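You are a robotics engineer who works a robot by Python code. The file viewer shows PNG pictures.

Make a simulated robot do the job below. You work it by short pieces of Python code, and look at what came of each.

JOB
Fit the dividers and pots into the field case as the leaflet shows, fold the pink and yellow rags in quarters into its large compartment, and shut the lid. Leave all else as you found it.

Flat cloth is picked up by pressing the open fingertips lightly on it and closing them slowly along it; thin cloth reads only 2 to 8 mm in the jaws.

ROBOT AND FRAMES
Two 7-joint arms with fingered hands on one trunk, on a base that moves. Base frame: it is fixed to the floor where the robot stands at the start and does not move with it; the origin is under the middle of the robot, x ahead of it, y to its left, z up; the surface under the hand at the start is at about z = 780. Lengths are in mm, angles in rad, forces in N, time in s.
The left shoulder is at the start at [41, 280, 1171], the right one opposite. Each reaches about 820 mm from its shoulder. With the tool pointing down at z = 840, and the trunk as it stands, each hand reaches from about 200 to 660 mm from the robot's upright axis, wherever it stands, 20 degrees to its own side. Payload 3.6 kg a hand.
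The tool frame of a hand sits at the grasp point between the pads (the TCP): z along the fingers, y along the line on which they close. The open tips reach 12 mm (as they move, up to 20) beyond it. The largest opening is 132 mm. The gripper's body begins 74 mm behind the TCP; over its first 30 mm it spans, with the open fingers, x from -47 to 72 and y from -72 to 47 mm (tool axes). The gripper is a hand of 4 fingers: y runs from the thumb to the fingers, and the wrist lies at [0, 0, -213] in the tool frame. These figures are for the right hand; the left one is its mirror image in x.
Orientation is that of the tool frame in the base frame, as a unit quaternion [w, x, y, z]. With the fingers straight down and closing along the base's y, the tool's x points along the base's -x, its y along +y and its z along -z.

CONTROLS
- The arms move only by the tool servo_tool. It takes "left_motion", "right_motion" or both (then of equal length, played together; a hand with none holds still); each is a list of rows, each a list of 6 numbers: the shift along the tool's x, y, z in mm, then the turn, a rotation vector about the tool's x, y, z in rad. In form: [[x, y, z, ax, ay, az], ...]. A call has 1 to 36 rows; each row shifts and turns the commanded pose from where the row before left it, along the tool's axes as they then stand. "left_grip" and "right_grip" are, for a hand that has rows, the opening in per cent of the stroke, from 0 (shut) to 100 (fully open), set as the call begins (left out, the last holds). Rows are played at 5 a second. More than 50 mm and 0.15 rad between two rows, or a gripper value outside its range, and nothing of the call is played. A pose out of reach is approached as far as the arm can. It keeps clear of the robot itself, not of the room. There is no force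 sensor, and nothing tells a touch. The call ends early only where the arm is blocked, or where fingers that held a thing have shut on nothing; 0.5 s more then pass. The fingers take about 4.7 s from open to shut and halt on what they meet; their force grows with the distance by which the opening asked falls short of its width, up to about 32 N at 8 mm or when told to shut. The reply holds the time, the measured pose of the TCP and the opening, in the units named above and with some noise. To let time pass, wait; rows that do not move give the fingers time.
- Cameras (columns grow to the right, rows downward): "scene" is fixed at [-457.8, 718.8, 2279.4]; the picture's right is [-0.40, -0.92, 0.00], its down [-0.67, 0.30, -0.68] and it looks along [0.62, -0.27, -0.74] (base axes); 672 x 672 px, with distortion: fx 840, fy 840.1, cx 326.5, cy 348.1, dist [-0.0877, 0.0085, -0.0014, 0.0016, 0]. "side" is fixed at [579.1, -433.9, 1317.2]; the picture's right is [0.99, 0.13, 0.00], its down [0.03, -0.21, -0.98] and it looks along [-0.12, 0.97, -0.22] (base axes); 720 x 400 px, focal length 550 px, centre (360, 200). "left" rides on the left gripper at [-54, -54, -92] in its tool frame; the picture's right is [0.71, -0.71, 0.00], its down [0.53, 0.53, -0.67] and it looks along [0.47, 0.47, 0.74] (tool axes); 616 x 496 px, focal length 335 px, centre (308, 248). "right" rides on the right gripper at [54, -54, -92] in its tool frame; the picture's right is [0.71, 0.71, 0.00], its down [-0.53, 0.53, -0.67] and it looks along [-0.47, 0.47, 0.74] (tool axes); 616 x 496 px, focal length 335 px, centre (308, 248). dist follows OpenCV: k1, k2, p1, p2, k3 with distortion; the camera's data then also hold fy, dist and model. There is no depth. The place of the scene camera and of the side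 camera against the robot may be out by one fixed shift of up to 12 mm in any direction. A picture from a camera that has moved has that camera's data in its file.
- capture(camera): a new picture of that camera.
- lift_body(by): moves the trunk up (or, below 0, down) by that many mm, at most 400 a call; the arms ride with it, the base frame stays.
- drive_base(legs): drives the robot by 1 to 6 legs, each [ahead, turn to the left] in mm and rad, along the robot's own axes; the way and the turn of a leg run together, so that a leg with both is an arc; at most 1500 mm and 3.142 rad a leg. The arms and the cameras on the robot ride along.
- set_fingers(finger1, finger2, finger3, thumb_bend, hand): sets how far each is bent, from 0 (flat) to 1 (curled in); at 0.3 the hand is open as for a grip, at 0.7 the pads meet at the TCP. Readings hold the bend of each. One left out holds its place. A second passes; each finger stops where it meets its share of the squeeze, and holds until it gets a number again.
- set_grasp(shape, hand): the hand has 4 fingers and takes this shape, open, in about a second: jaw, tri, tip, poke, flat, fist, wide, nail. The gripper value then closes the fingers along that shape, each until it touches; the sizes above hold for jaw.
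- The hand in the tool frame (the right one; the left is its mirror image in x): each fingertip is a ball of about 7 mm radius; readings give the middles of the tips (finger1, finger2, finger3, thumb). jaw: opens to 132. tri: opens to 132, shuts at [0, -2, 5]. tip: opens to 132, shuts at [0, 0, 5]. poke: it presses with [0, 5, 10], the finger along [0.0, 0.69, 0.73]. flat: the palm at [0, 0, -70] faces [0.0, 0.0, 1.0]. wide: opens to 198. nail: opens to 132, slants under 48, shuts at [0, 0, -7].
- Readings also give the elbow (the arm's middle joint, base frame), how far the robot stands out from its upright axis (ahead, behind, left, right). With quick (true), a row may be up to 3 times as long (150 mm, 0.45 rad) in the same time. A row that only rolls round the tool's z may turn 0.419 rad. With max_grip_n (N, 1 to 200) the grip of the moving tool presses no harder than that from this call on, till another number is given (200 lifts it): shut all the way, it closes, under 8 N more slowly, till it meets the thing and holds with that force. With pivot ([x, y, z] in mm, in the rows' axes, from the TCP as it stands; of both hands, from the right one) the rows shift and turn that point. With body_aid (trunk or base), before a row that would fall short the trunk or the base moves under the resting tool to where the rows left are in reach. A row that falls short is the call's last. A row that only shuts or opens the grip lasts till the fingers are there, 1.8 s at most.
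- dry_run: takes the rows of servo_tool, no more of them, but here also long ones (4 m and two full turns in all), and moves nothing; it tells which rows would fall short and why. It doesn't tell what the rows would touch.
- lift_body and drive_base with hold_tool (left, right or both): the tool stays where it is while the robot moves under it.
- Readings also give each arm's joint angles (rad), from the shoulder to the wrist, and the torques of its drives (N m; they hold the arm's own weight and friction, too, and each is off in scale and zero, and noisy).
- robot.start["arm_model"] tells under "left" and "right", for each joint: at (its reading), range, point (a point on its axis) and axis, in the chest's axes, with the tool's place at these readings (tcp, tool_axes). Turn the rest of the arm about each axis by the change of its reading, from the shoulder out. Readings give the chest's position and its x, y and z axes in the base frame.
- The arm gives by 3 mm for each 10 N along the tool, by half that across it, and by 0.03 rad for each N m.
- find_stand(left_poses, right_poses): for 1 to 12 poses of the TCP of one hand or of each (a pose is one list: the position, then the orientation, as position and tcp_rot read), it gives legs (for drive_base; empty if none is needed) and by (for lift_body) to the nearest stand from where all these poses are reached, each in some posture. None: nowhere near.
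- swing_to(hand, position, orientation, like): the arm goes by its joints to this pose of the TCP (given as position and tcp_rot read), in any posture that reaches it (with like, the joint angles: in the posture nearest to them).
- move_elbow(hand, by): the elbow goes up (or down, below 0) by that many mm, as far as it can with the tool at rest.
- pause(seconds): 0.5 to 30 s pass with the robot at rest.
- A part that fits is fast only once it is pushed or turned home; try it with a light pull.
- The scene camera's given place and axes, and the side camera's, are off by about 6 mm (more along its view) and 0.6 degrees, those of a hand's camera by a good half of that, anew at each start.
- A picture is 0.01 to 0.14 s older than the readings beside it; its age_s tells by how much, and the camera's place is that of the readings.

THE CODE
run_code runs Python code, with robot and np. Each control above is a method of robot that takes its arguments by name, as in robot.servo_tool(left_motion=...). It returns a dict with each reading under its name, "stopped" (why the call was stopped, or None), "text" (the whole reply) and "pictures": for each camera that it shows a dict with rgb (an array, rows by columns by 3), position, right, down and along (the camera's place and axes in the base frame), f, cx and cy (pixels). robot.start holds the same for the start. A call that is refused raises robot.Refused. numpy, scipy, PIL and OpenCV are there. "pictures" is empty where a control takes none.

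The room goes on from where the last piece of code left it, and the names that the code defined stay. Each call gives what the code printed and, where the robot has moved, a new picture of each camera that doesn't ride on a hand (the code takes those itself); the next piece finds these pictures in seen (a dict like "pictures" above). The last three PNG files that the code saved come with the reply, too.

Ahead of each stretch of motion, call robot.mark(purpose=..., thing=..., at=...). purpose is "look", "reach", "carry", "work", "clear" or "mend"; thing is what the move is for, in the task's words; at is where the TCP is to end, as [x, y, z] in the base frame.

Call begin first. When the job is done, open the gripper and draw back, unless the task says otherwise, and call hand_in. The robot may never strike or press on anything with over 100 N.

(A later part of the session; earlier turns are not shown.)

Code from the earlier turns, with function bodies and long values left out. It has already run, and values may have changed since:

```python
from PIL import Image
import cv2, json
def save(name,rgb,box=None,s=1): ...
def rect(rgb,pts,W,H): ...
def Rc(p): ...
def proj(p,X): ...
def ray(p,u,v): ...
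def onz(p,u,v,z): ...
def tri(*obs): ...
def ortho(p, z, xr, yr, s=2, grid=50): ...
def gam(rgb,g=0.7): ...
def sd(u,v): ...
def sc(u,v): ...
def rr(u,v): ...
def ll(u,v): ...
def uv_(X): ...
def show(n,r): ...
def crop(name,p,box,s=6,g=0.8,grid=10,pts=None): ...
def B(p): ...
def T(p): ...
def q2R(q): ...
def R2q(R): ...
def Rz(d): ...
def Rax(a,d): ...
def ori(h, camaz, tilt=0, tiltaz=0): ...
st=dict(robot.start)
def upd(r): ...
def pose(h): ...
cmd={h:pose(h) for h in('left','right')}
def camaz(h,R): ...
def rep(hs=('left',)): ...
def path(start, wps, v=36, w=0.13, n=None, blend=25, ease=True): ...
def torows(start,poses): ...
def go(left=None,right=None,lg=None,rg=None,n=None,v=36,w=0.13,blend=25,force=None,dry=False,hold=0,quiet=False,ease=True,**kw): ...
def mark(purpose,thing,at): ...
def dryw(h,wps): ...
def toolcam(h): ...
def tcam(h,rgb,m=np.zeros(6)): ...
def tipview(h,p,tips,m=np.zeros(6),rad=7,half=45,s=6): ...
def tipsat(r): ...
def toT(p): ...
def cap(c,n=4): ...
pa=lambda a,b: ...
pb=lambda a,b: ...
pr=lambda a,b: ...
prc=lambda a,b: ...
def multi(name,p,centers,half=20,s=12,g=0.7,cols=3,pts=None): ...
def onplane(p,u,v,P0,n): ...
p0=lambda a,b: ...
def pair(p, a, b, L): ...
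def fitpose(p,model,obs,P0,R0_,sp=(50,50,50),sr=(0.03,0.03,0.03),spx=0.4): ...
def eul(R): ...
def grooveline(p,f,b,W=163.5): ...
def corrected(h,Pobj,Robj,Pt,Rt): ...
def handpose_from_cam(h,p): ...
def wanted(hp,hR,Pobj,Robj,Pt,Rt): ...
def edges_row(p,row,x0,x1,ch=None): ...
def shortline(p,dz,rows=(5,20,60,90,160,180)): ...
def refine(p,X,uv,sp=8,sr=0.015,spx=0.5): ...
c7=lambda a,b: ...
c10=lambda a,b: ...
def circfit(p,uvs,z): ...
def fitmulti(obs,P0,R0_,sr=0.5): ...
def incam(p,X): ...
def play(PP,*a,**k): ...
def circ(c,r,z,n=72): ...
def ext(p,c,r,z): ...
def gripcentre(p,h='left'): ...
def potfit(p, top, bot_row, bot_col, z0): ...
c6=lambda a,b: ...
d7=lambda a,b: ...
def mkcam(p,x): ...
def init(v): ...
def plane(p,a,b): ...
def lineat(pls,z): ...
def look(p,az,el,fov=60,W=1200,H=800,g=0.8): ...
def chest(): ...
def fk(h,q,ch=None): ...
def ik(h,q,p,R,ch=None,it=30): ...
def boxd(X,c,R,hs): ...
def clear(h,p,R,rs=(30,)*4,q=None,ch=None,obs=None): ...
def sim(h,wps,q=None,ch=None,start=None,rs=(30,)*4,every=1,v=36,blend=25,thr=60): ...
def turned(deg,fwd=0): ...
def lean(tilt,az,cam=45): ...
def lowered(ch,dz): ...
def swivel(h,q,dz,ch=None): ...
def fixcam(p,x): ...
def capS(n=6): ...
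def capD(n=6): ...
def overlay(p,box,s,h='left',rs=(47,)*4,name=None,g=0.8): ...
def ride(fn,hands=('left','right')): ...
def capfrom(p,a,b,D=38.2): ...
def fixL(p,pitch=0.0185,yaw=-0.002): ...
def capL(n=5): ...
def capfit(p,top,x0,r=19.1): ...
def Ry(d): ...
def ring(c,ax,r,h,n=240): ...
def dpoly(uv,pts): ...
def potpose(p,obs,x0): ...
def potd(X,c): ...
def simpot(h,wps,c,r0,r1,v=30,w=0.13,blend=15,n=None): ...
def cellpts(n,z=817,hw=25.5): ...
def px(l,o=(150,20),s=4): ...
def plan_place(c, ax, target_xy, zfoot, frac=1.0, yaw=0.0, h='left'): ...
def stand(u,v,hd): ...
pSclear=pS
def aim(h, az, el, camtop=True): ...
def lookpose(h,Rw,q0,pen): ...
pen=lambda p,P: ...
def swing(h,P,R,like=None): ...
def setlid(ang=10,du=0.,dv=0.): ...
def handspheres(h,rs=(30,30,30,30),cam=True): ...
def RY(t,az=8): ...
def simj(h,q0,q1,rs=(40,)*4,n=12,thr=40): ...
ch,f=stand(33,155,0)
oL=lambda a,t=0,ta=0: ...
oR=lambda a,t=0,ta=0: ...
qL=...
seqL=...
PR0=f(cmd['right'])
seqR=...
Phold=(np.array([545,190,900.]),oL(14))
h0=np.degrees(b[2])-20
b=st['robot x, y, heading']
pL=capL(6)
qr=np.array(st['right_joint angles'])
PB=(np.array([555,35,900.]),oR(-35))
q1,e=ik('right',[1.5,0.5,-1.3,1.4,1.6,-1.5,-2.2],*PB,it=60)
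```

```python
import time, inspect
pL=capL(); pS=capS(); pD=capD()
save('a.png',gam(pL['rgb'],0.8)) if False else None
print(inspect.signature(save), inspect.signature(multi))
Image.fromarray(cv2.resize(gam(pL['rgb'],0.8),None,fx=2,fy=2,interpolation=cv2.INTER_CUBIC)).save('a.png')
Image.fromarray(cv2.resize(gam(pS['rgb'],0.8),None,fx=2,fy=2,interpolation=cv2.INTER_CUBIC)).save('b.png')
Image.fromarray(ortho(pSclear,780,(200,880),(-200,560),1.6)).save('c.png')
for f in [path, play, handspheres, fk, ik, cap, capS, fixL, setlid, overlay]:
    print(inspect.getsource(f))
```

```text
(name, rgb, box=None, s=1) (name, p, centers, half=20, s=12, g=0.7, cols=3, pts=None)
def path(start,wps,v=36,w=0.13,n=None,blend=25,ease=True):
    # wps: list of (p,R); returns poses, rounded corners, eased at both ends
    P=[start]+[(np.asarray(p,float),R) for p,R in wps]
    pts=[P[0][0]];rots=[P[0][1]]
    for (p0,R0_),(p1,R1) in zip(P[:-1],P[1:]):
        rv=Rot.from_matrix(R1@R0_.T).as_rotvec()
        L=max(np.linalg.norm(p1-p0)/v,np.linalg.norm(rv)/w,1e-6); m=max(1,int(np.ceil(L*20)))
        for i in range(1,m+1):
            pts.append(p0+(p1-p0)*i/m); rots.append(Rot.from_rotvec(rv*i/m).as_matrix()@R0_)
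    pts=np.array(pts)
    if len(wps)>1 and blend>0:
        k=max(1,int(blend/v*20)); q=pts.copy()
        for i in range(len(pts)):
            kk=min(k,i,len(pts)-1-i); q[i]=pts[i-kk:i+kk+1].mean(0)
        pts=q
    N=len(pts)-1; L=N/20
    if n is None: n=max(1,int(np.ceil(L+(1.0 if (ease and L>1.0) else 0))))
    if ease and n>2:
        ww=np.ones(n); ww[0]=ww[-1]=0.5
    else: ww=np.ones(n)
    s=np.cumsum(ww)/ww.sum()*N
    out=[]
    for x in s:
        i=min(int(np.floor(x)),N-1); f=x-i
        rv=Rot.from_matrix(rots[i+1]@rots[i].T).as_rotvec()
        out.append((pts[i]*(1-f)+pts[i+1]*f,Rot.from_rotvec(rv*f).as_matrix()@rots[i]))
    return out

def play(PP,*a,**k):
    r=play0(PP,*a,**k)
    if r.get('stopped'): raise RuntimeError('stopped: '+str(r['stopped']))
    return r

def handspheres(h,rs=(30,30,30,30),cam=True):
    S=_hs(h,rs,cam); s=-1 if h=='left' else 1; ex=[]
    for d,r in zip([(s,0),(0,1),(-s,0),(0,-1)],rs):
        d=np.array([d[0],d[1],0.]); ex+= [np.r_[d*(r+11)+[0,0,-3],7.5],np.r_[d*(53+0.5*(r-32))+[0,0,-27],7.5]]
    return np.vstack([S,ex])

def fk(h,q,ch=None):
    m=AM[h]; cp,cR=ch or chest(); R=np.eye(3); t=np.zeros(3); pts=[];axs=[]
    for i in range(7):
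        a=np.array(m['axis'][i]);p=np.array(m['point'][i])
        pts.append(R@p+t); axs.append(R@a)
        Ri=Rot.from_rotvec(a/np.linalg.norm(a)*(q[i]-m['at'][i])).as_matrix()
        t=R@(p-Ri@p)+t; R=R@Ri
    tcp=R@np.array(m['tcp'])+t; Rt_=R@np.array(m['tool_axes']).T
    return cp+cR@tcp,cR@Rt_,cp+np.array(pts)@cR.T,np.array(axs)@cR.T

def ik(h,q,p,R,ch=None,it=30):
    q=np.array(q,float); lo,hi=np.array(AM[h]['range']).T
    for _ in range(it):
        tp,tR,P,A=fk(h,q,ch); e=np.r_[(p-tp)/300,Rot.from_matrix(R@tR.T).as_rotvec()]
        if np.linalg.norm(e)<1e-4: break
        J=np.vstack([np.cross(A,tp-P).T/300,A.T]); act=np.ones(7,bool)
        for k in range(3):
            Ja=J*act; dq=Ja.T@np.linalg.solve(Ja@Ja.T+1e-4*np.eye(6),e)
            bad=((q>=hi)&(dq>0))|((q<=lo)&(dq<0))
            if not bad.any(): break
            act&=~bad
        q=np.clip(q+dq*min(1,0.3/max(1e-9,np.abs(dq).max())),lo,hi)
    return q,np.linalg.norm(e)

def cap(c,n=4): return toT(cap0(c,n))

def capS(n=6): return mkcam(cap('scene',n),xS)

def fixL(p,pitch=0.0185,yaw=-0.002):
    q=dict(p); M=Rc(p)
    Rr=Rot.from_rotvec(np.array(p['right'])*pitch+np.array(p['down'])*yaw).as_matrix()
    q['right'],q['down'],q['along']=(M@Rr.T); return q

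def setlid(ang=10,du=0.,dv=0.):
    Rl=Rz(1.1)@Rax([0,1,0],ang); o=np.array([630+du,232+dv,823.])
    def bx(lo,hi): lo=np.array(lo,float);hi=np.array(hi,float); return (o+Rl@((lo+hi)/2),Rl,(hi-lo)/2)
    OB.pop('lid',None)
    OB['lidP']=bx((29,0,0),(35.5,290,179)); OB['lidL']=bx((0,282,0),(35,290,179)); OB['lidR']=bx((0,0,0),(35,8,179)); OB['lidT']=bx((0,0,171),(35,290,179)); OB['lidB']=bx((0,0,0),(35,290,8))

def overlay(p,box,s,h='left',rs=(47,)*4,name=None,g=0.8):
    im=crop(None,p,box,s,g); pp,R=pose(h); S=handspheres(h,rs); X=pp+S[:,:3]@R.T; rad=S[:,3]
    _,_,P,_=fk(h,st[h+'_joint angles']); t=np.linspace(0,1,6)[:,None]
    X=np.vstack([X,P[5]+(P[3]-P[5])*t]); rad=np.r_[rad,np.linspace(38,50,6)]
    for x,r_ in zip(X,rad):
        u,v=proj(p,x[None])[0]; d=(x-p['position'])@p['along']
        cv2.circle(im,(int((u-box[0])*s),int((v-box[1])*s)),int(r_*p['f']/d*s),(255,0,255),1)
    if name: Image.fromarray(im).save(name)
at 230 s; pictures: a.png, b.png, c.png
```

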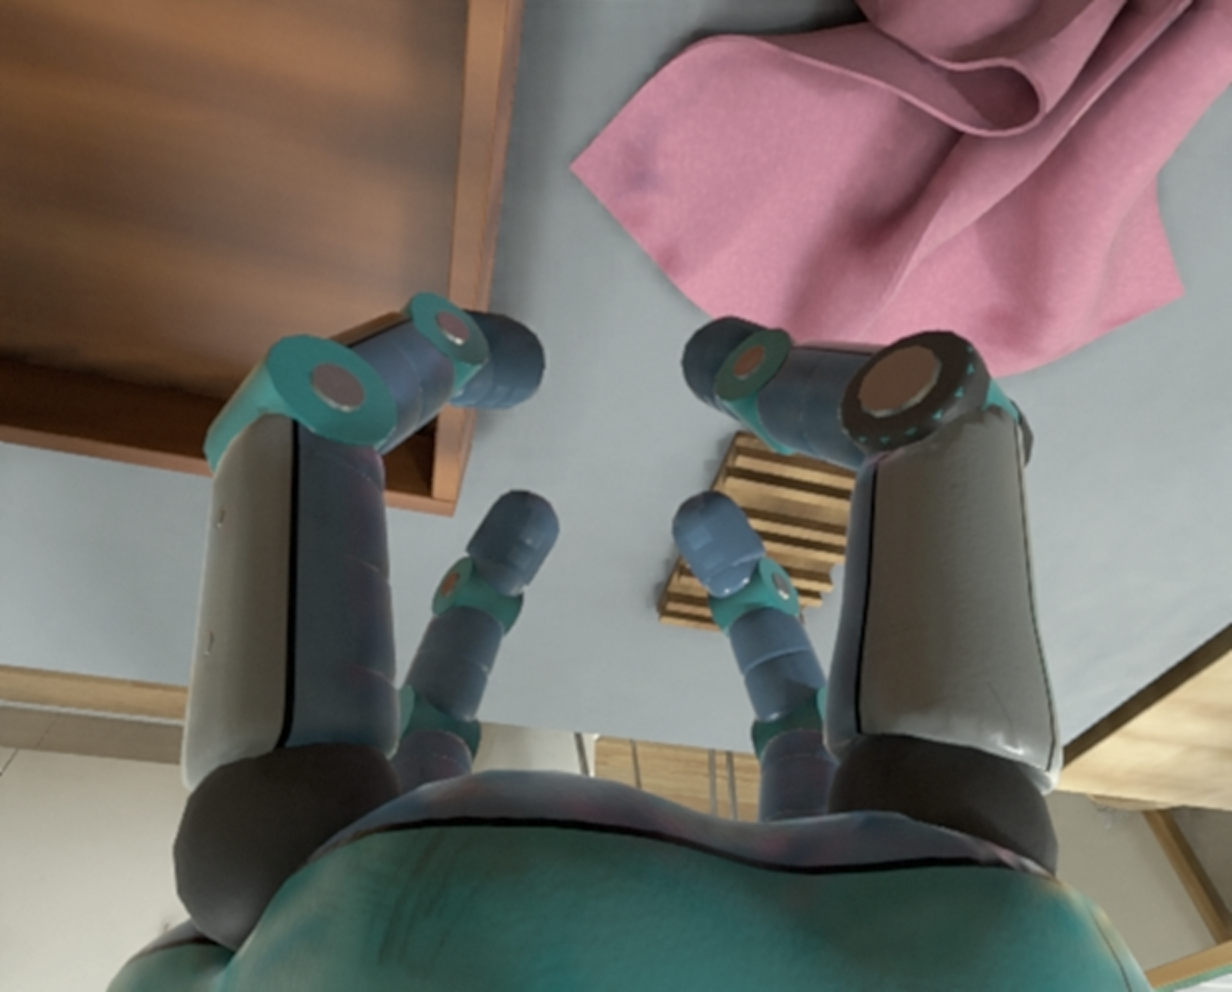

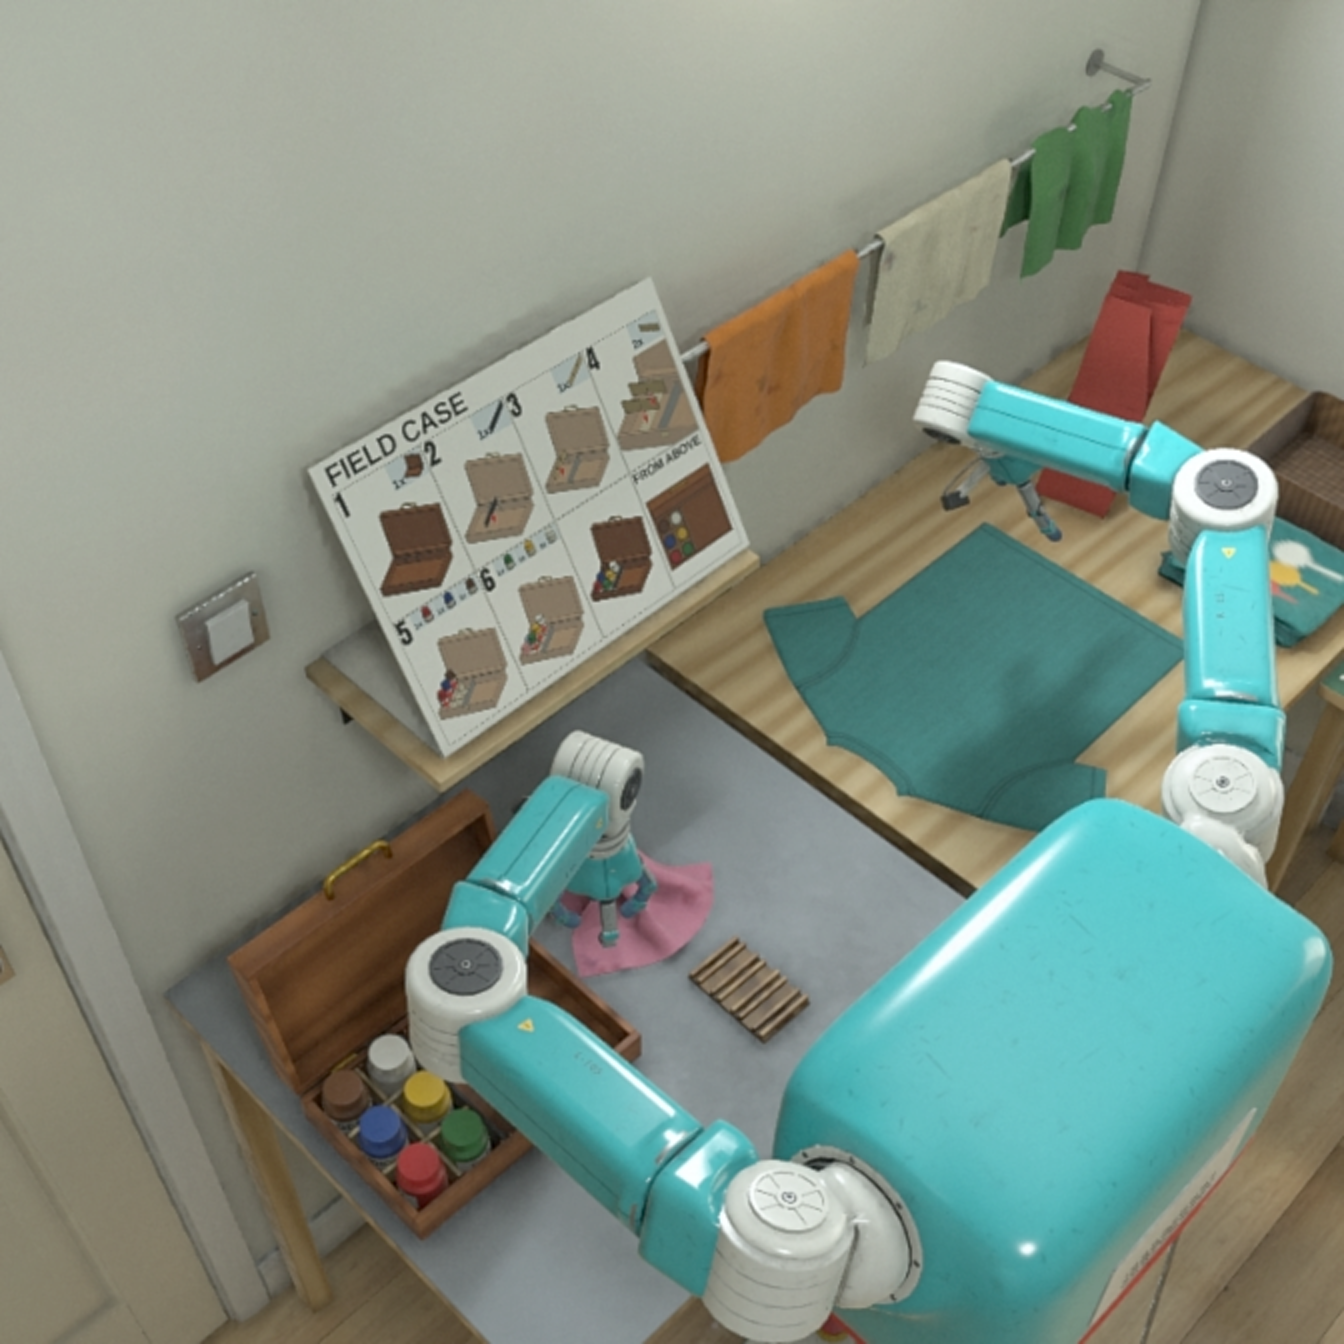

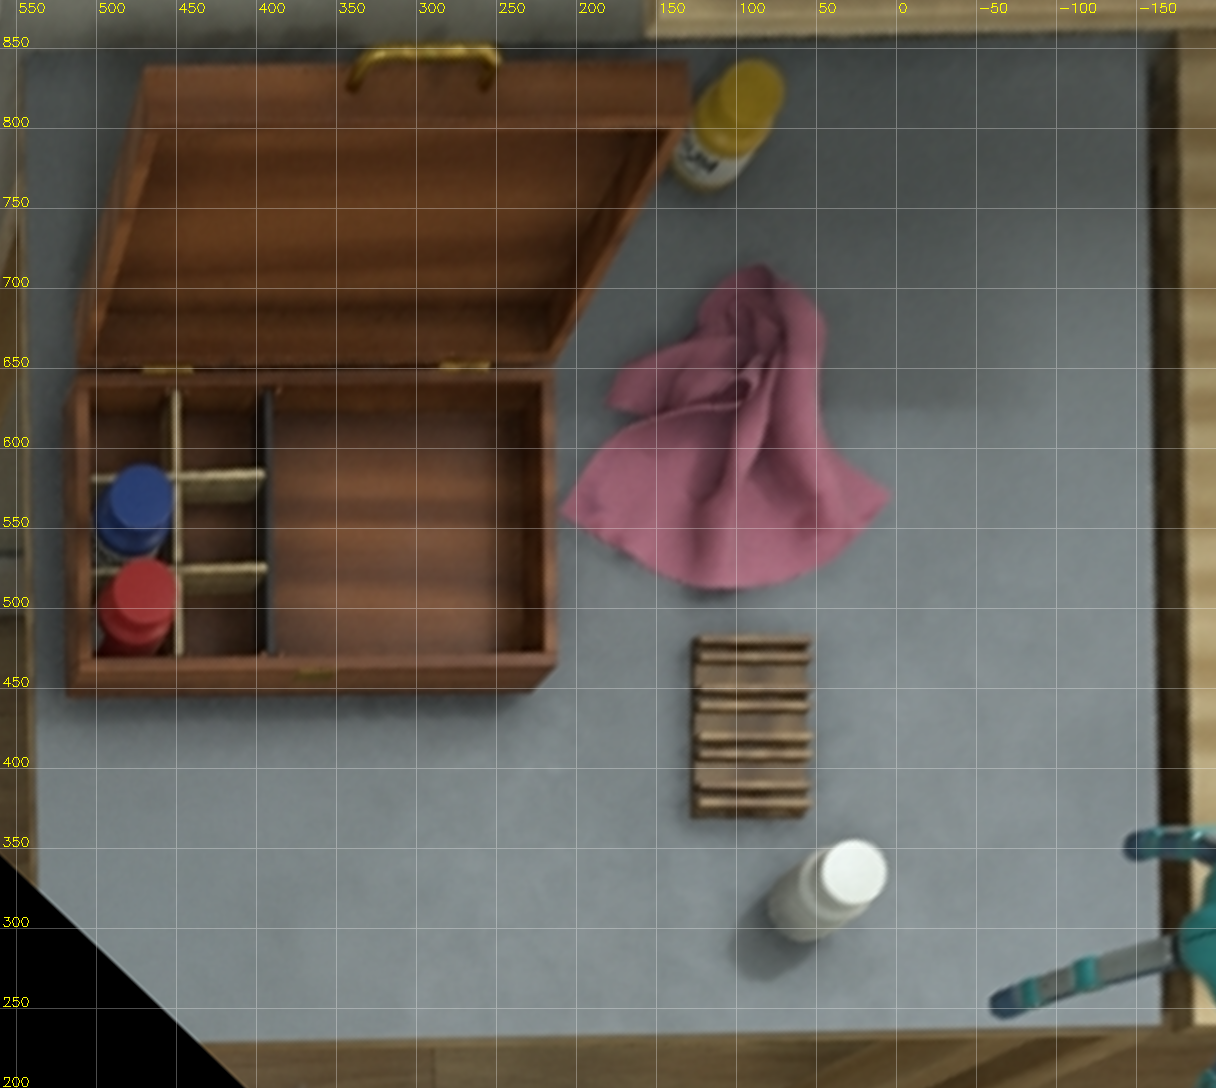

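```python
q0=np.array(st['right_joint angles'])
Pt=(np.array([558,32,885.]),oR(-35))
q1s,e=ik('right',q1,*Pt); print(q1s.round(2),e)
W=[]
for t in np.linspace(0,1,9)[1:]:
    q=q0+(q1s-q0)*t; p,R,P,_=fk('right',q); W.append((p,R)); print(p.round(),np.round(R[:,2],2),'%.0f'%camaz('right',R))
# straighter line with the same turning
p0=cmd['right'][0]; W2=[]
for t,(p,R) in zip(np.linspace(0,1,9)[1:],W):
    pp=p0+(Pt[0]-p0)*t+np.array([-45,0,15])*np.sin(np.pi*t)
    W2.append((pp,R))
W2[-1]=Pt
qq=sim('right',W2,rs=(50,)*4,every=2,thr=80)
print([k for k in st.keys()])
print(st.get('left_fingertips'), )
```

```text
[ 1.4  0.6 -1.4  1.4  1.5 -1.4 -2.2] 8.93289793267613e-07
[ 559. -428. 1069.] [-0.1 -0.7 -0.7] 114
[ 587. -371. 1037.] [-0.1 -0.6 -0.8] 145
[ 606. -309. 1005.] [ 0.  -0.6 -0.8] 173
[ 616. -243.  975.] [ 0.1 -0.5 -0.9] -159
[ 616. -174.  946.] [ 0.1 -0.3 -0.9] -128
[ 606. -105.  921.] [ 0.1 -0.2 -1. ] -96
[586. -36. 901.] [ 0.1 -0.1 -1. ] -65
[558.  32. 885.] [-0. -0. -1.] -35
0 [ 523. -472. 1096.] elb [ 283. -375. 1253.] q [1.55, 1.37, -1.52, 1.35, 1.11, -1.93, 1.2] e0.000 {}
2 [ 517. -443. 1086.] elb [ 276. -379. 1255.] q [1.55, 1.4, -1.51, 1.49, 1.16, -1.93, 1.06] e0.000 {}
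4 [ 511. -414. 1077.] elb [ 272. -381. 1257.] q [1.56, 1.41, -1.51, 1.6, 1.21, -1.92, 0.92] e0.000 {}
6 [ 506. -385. 1067.] elb [ 271. -382. 1258.] q [1.56, 1.42, -1.51, 1.71, 1.26, -1.91, 0.77] e0.000 {}
8 [ 502. -357. 1057.] elb [ 273. -380. 1258.] q [1.57, 1.41, -1.51, 1.79, 1.3, -1.89, 0.62] e0.000 {}
10 [ 499. -328. 1047.] elb [ 278. -377. 1258.] q [1.57, 1.39, -1.5, 1.86, 1.34, -1.87, 0.46] e0.000 {}
12 [ 496. -299. 1036.] elb [ 285. -373. 1256.] q [1.57, 1.36, -1.5, 1.91, 1.37, -1.84, 0.3] e0.000 {}
14 [ 496. -270. 1025.] elb [ 294. -366. 1254.] q [1.57, 1.33, -1.49, 1.94, 1.4, -1.81, 0.13] e0.000 {}
16 [ 496. -241. 1013.] elb [ 305. -358. 1250.] q [1.56, 1.28, -1.49, 1.97, 1.42, -1.77, -0.05] e0.000 {}
18 [ 498. -212. 1001.] elb [ 317. -349. 1245.] q [1.56, 1.23, -1.49, 1.97, 1.44, -1.73, -0.23] e0.000 {}
20 [ 501. -182.  989.] elb [ 330. -337. 1239.] q [1.55, 1.17, -1.48, 1.97, 1.45, -1.69, -0.43] e0.000 {}
22 [ 505. -153.  976.] elb [ 343. -324. 1232.] q [1.54, 1.11, -1.48, 1.94, 1.46, -1.64, -0.63] e0.000 {}
24 [ 512. -124.  962.] elb [ 356. -310. 1223.] q [1.52, 1.04, -1.47, 1.9, 1.47, -1.6, -0.85] e0.000 {}
26 [518. -95. 948.] elb [ 368. -294. 1214.] q [1.51, 0.97, -1.47, 1.85, 1.48, -1.55, -1.08] e0.000 {}
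28 [527. -65. 934.] elb [ 379. -277. 1202.] q [1.49, 0.9, -1.47, 1.78, 1.48, -1.5, -1.32] e0.000 {}
30 [536. -35. 919.] elb [ 389. -257. 1190.] q [1.48, 0.82, -1.46, 1.7, 1.5, -1.46, -1.58] e0.000 {}
32 [545.  -5. 904.] elb [ 398. -237. 1177.] q [1.46, 0.74, -1.45, 1.6, 1.51, -1.41, -1.84] e0.000 {'shelf': (70, 'hand49')}
34 [555.  25. 889.] elb [ 405. -214. 1162.] q [1.44, 0.65, -1.44, 1.48, 1.54, -1.37, -2.13] e0.000 {'shelf': (61, 'hand40'), 'leaflet': (73, 'hand40')}
35 [558.  32. 885.] elb [ 406. -207. 1158.] q [1.43, 0.63, -1.44, 1.45, 1.55, -1.36, -2.21] e0.000 {'shelf': (56, 'hand40'), 'leaflet': (69, 'hand40')}
['stopped', 'text', 'time_s', 'left_position', 'left_tcp_rot', 'left_gripper_width', 'left_shape', 'left_bend', 'left_fingertips', 'left_joint angles', 'left_joint torques', 'left_elbow', 'right_position', 'right_tcp_rot', 'right_gripper_width', 'right_shape', 'right_bend', 'right_fingertips', 'right_joint angles', 'right_joint torques', 'right_elbow', 'trunk travel left (down, up)', 'robot x, y, heading', 'stands out', 'chest position', 'chest axes', 'pictures', 'arm_model', "left joints allow a turn about the tool's z of", "right joints allow a turn about the tool's z of", 'stopped in row 4 (left hand)']
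[[-27.1, -0.1, 4.7], [-0.7, 25.8, 5.3], [26.8, 0.3, 5.1], [-0.1, -26.2, 4.7]]
at 230 s; pictures: none, as the robot has not moved
```

```python
mark('reach','pink rag',Pt[0])
r=go(right=W2,rg=30,v=44,w=0.142,blend=40)
pR=cap('right',5); pL=capL()
Image.fromarray(cv2.resize(gam(pR['rgb'],0.8),None,fx=2,fy=2,interpolation=cv2.INTER_CUBIC)).save('a.png')
print(st['right_fingertips'])
```

```text
right T [560.2  33.1 886.7] az -35.3 z [0.004, 0.001, -1.0] w 40.5 err [2.2 1.1 1.7] 0.006 j [1.42, 0.62, -1.41, 1.44, 1.53, -1.38, -2.21] elb [ 405.6 -207.3 1156. ]
t 237.3 stopped None
[[26.7, 0.5, 5.3], [0.9, 25.9, 5.4], [-26.3, 0.3, 4.9], [-0.3, -26.8, 5.1]]
at 237 s; pictures: scene, side, a.png
```

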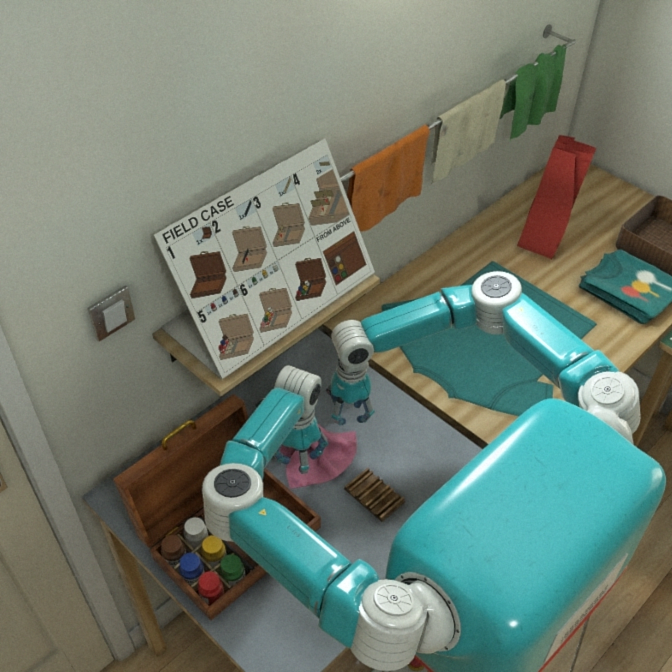

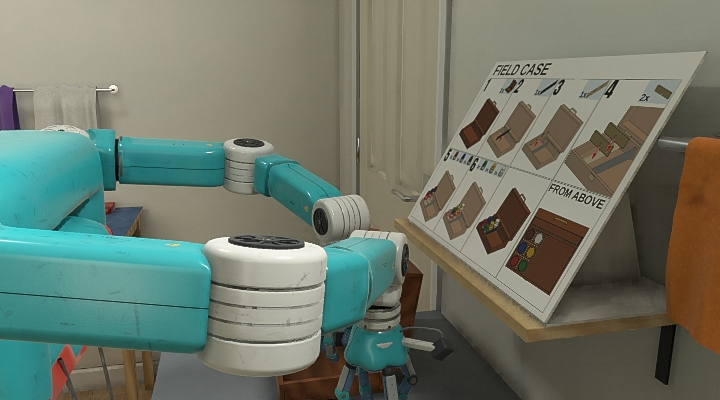

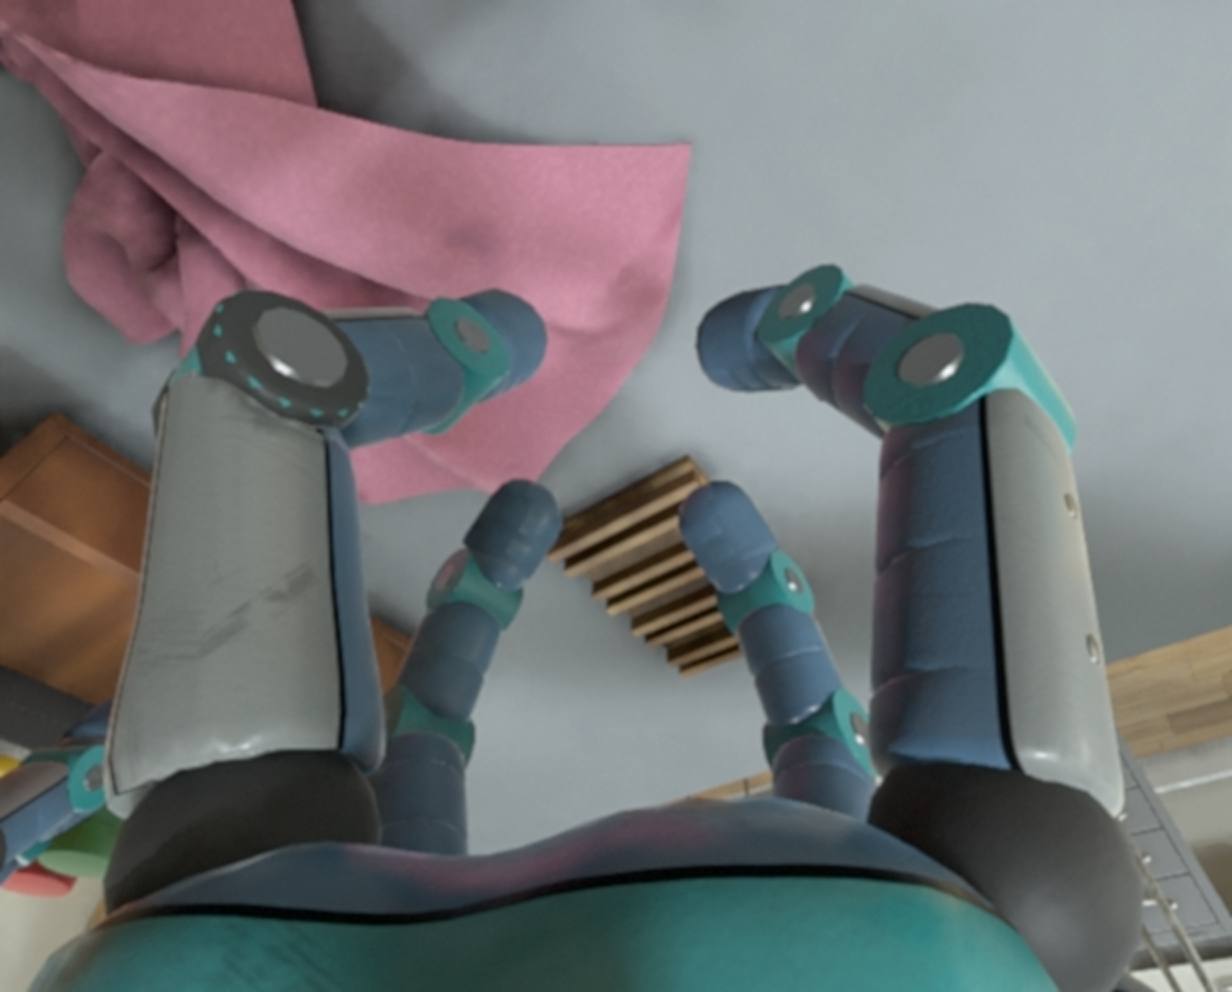

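```python
def tips(h):
    p,R=pose(h); return p+np.array(st[h+'_fingertips'])@R.T
ims=[]
for h,p in (('left',pL),('right',pR)):
    X=tips(h); uv=proj(p,X); d=(X-p['position'])@p['along']; print(h,uv.round(1).tolist(),(7*p['f']/d).round(1))
    im=crop(None,p,(210,130,410,310),4,0.6)
    for (u,v),dd in zip(uv,d): cv2.circle(im,(int((u-210)*4),int((v-130)*4)),int(7*p['f']/dd*4),(255,255,0),1)
    ims.append(im)
Image.fromarray(np.hstack(ims)).save('a.png')
Image.fromarray(np.hstack([ortho(dict(p,rgb=gam(p['rgb'],0.8)),781,(340,720),(-60,260),2.4,20) for p in (pL,pR)])).save('b.png')
```

```text
left [[250.6, 189.6], [262.1, 268.0], [354.0, 270.8], [363.1, 191.2]] [21.  17.2 17.1 21. ]
right [[367.6, 181.5], [356.2, 259.6], [264.3, 262.5], [252.1, 181.3]] [21.  17.3 17.2 21.1]
at 237 s; pictures: a.png, b.png
```

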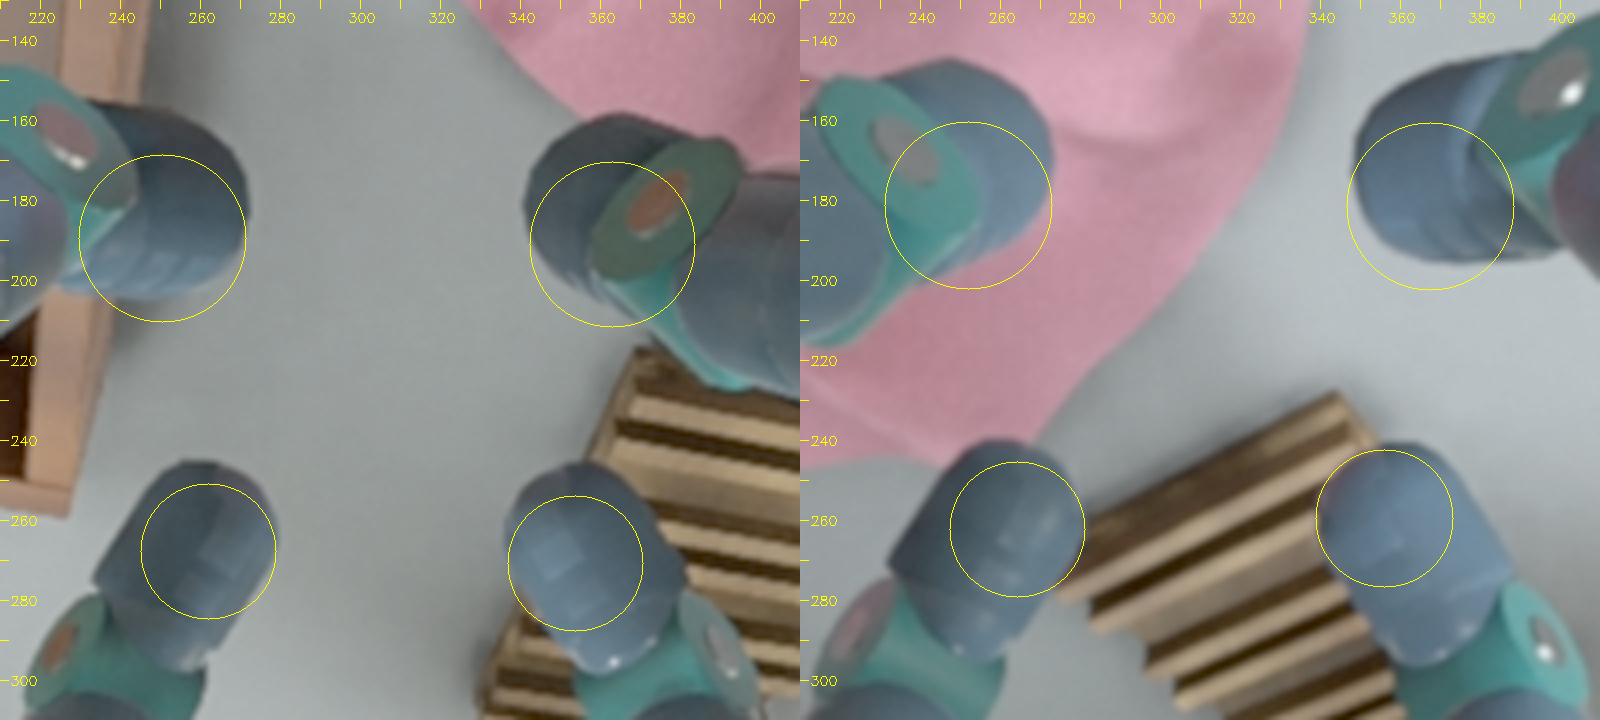

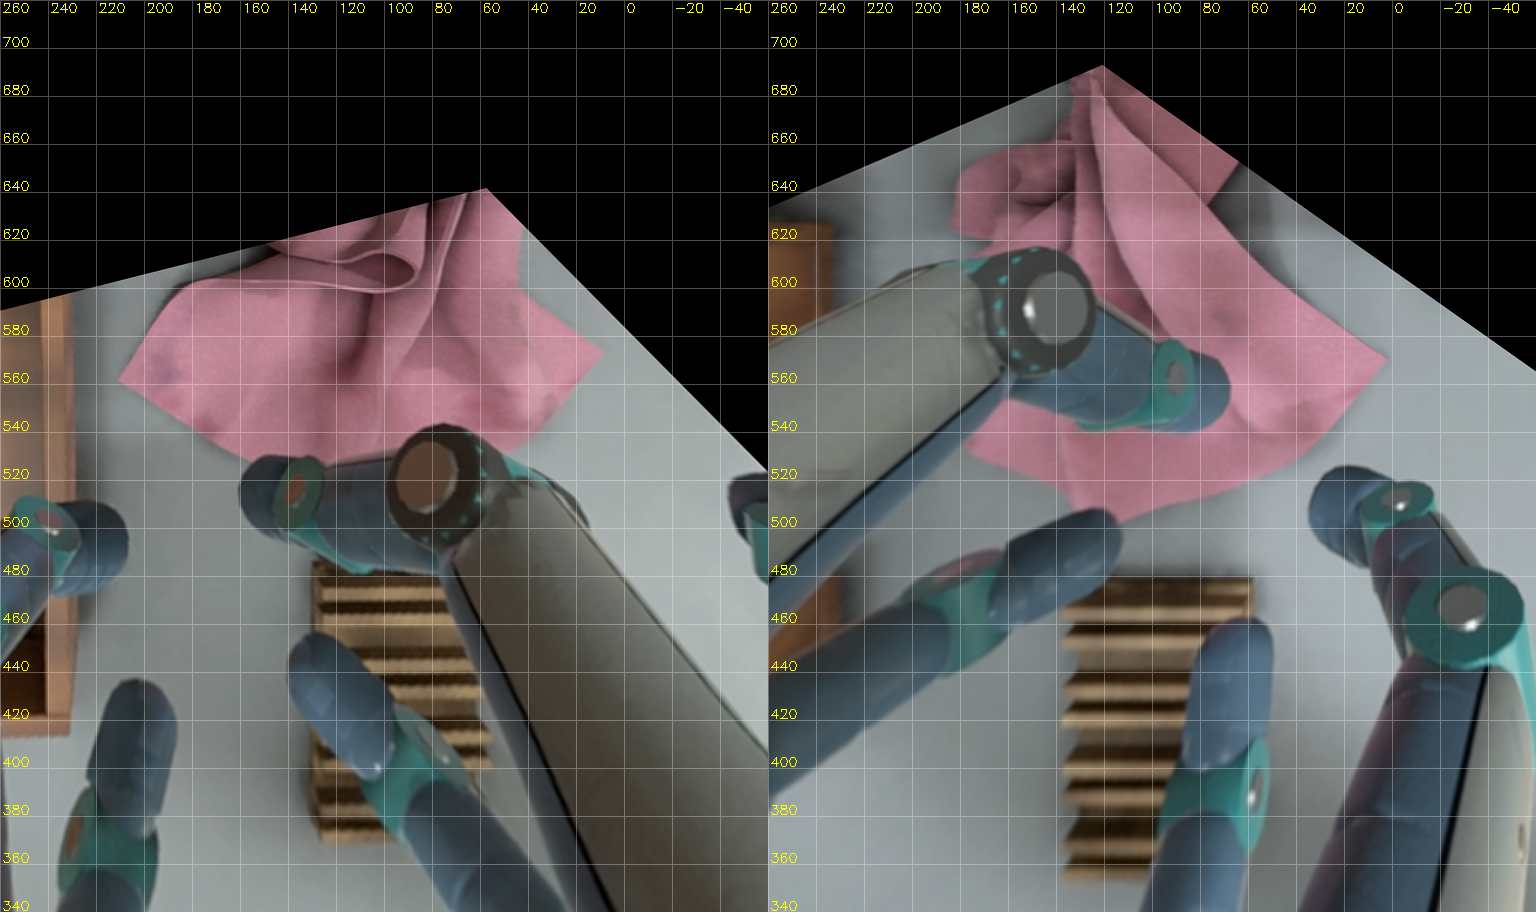

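```python
GA=np.array([572.5,172.2,800.]); GB=np.array([564.5,41.,800.])
WL=[(GA+[0,0,40],oL(14)),(GA,oL(14))]; WR=[(GB+[0,0,40],oR(-39)),(GB,oR(-39))]
ql=sim('left',WL,rs=(26,)*4,thr=30); qr=sim('right',WR,rs=(26,)*4,thr=30)
r=go(left=WL,right=WR,dry=True); print(r['text'] if isinstance(r,dict) else r)
```

```text
0 [550. 188. 888.] elb [ 411.  437. 1150.] q [1.47, 0.4, -1.41, 1.28, -1.62, 1.4, 0.63] e0.000 {'lidR': (17, 'hand49'), 'lidT': (17, 'hand49')}
1 [561. 180. 864.] elb [ 409.  419. 1136.] q [1.45, 0.33, -1.43, 1.16, -1.63, 1.37, 0.57] e0.000 {'lidR': (15, 'hand49'), 'lidT': (25, 'hand49')}
2 [570. 174. 840.] elb [ 406.  402. 1121.] q [1.42, 0.26, -1.44, 1.04, -1.64, 1.34, 0.51] e0.000 {'case': (26, 'hand51'), 'lidP': (28, 'hand49'), 'lidR': (19, 'hand49')}
3 [572. 172. 813.] elb [ 401.  392. 1106.] q [1.39, 0.22, -1.46, 0.96, -1.66, 1.3, 0.47] e0.000 {'table': (22, 'hand0'), 'case': (18, 'hand52'), 'lidP': (26, 'hand49'), 'lidR': (21, 'hand49')}
4 [572. 172. 800.] elb [ 399.  388. 1098.] q [1.37, 0.19, -1.47, 0.93, -1.67, 1.28, 0.46] e0.000 {'table': (9, 'hand0'), 'case': (10, 'hand52'), 'lidP': (25, 'hand49'), 'lidR': (21, 'hand49'), 'lidB': (29, 'hand52')}
0 [560.  35. 871.] elb [ 406. -202. 1146.] q [1.4, 0.6, -1.43, 1.41, 1.51, -1.36, -2.2] e0.000 {}
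1 [563.  40. 843.] elb [ 406. -192. 1130.] q [1.36, 0.55, -1.45, 1.35, 1.48, -1.32, -2.17] e0.000 {}
2 [564.  41. 814.] elb [ 404. -184. 1113.] q [1.33, 0.51, -1.47, 1.29, 1.45, -1.28, -2.19] e0.000 {'table': (23, 'hand0')}
3 [564.  41. 800.] elb [ 403. -181. 1105.] q [1.31, 0.49, -1.48, 1.26, 1.44, -1.26, -2.2] e0.000 {'table': (9, 'hand0')}
every row is in reach
left fingertips at the last pose, as now bent (base frame): [[483.0, 384.0, 795.0], [452.0, 362.0, 794.0], [473.0, 331.0, 794.0], [503.0, 352.0, 794.0]]
right fingertips at the last pose, as now bent (base frame): [[529.0, 210.0, 797.0], [495.0, 222.0, 797.0], [507.0, 256.0, 797.0], [543.0, 245.0, 797.0]]
every row is in reach
left fingertips at the last pose, as now bent (base frame): [[483.0, 384.0, 795.0], [452.0, 362.0, 794.0], [473.0, 331.0, 794.0], [503.0, 352.0, 794.0]]
right fingertips at the last pose, as now bent (base frame): [[529.0, 210.0, 797.0], [495.0, 222.0, 797.0], [507.0, 256.0, 797.0], [543.0, 245.0, 797.0]]
at 237 s; pictures: scene, side
```

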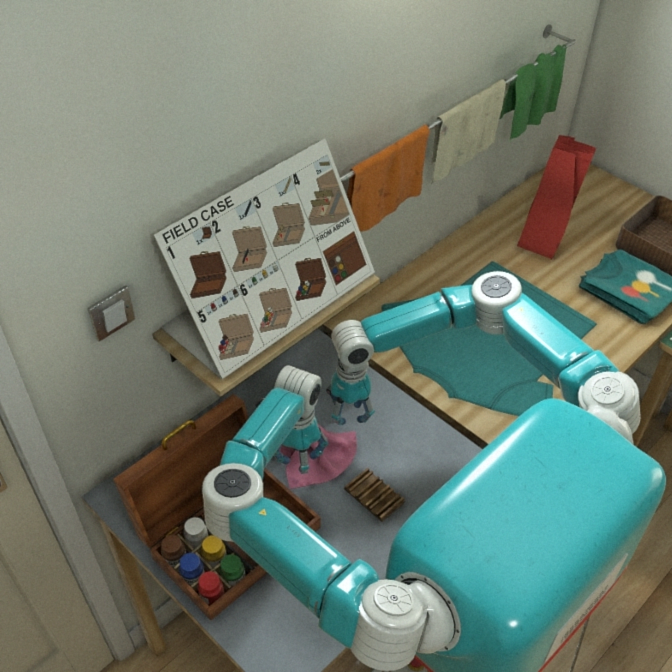

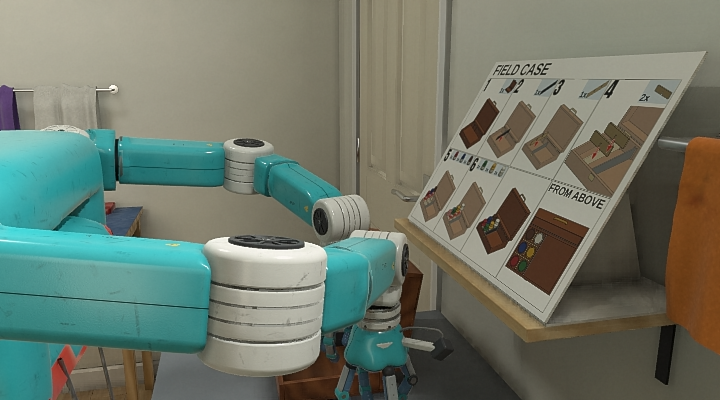

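```python
GA[2]=802; GB[2]=800.5
WL=[(GA+[-3,0,40],oL(14)),(GA,oL(14))]; WR=[(GB+[0,0,40],oR(-39)),(GB,oR(-39))]
mark('reach','pink rag',GA-[0,0,10])
r=go(left=WL,right=WR,v=26)
def both(name='a.png',g=0.7,n=4):
    global pL,pR
    pL=capL(n); pR=cap('right',n)
    Image.fromarray(np.hstack([cv2.resize(gam(p['rgb'],g),None,fx=1.5,fy=1.5,interpolation=cv2.INTER_CUBIC) for p in (pL,pR)])).save(name)
def fing():
    for h in ('left','right'): print(h,st[h+'_fingertips'],np.round(st[h+'_joint torques'],1).tolist())
both(); fing()
```

```text
left T [571.5 172.  801.5] az 14.1 z [0.003, 0.01, -1.0] w 39.5 err [-1.  -0.2 -0.5] 0.010 j [1.38, 0.2, -1.47, 0.95, -1.67, 1.29, 0.48] elb [ 399.1  389.  1100.1]
right T [566.7  41.6 802.3] az -39.0 z [0.001, 0.006, -1.0] w 40.5 err [2.2 0.6 1.8] 0.006 j [1.32, 0.5, -1.48, 1.27, 1.45, -1.25, -2.2] elb [ 403.2 -181.7 1108.1]
t 239.0 stopped None
left [[-27.1, -0.1, 4.7], [-0.7, 25.8, 5.3], [26.8, 0.3, 5.1], [-0.1, -26.2, 4.7]] [15.1, 3.7, 3.4, 0.7, -0.1, -0.1, 0.1]
right [[26.7, 0.5, 5.3], [0.9, 25.9, 5.4], [-26.3, 0.3, 4.9], [-0.3, -26.8, 5.1]] [10.9, 3.1, 4.2, 1.0, 0.0, 0.1, 0.2]
at 239 s; pictures: scene, side, a.png
```

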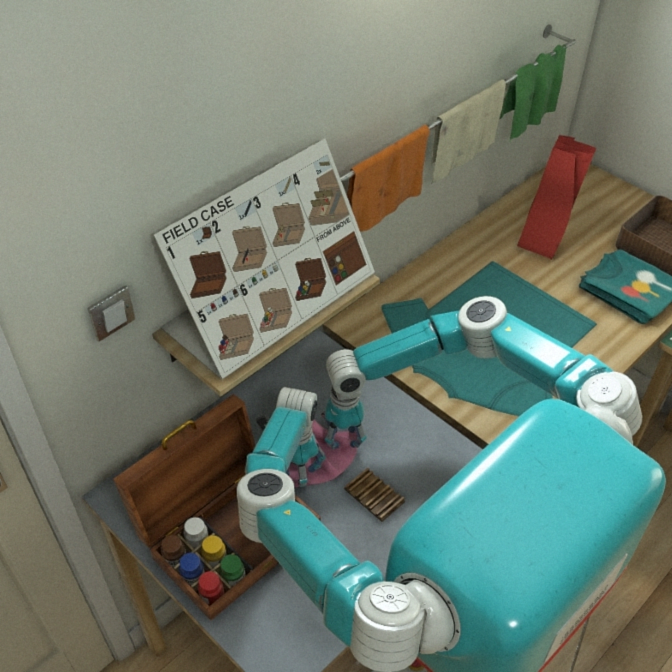

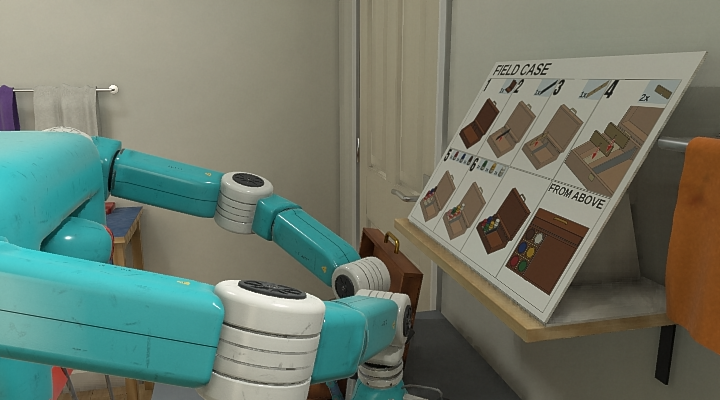

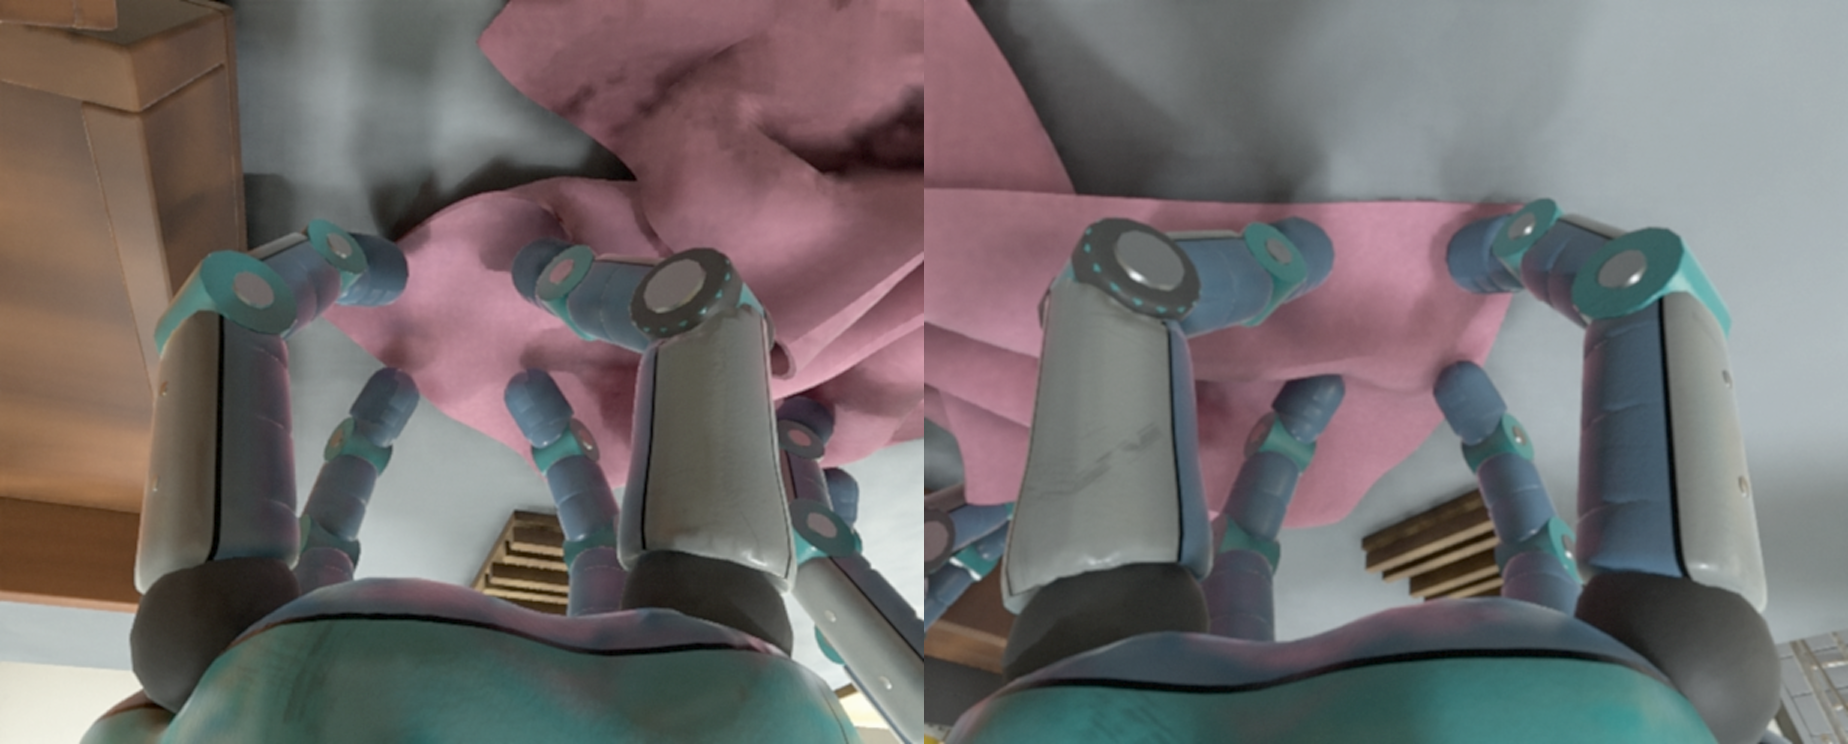

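```python
GA=np.array([572.5,171.5,792.5]); GB=np.array([564.,42.,790.2])
r=go(left=[(GA,oL(14))],right=[(GB,oR(-39))],n=3)
both(); fing()
```

```text
left T [571.8 171.4 794.6] az 14.1 z [0.007, 0.011, -1.0] w 39.7 err [-0.7 -0.1  2.1] 0.013 j [1.37, 0.18, -1.48, 0.92, -1.68, 1.28, 0.47] elb [ 397.3  384.3 1096. ]
right T [566.5  43.1 794.6] az -39.0 z [0.005, 0.007, -1.0] w 40.7 err [2.5 1.1 4.4] 0.008 j [1.31, 0.48, -1.48, 1.24, 1.44, -1.24, -2.2] elb [ 402.2 -178.4 1103. ]
t 239.8 stopped None
left [[-27.1, -0.1, 4.7], [-0.7, 25.8, 5.3], [26.8, 0.3, 5.1], [-0.1, -26.2, 4.7]] [12.3, 2.0, 2.6, 0.4, 0.1, -0.3, -0.0]
right [[27.2, 0.7, 5.2], [0.9, 25.9, 5.4], [-26.3, 0.3, 4.9], [-0.3, -26.8, 5.1]] [9.5, 1.6, 3.4, 0.5, 0.2, 0.4, 0.1]
at 240 s; pictures: scene, side, a.png
```

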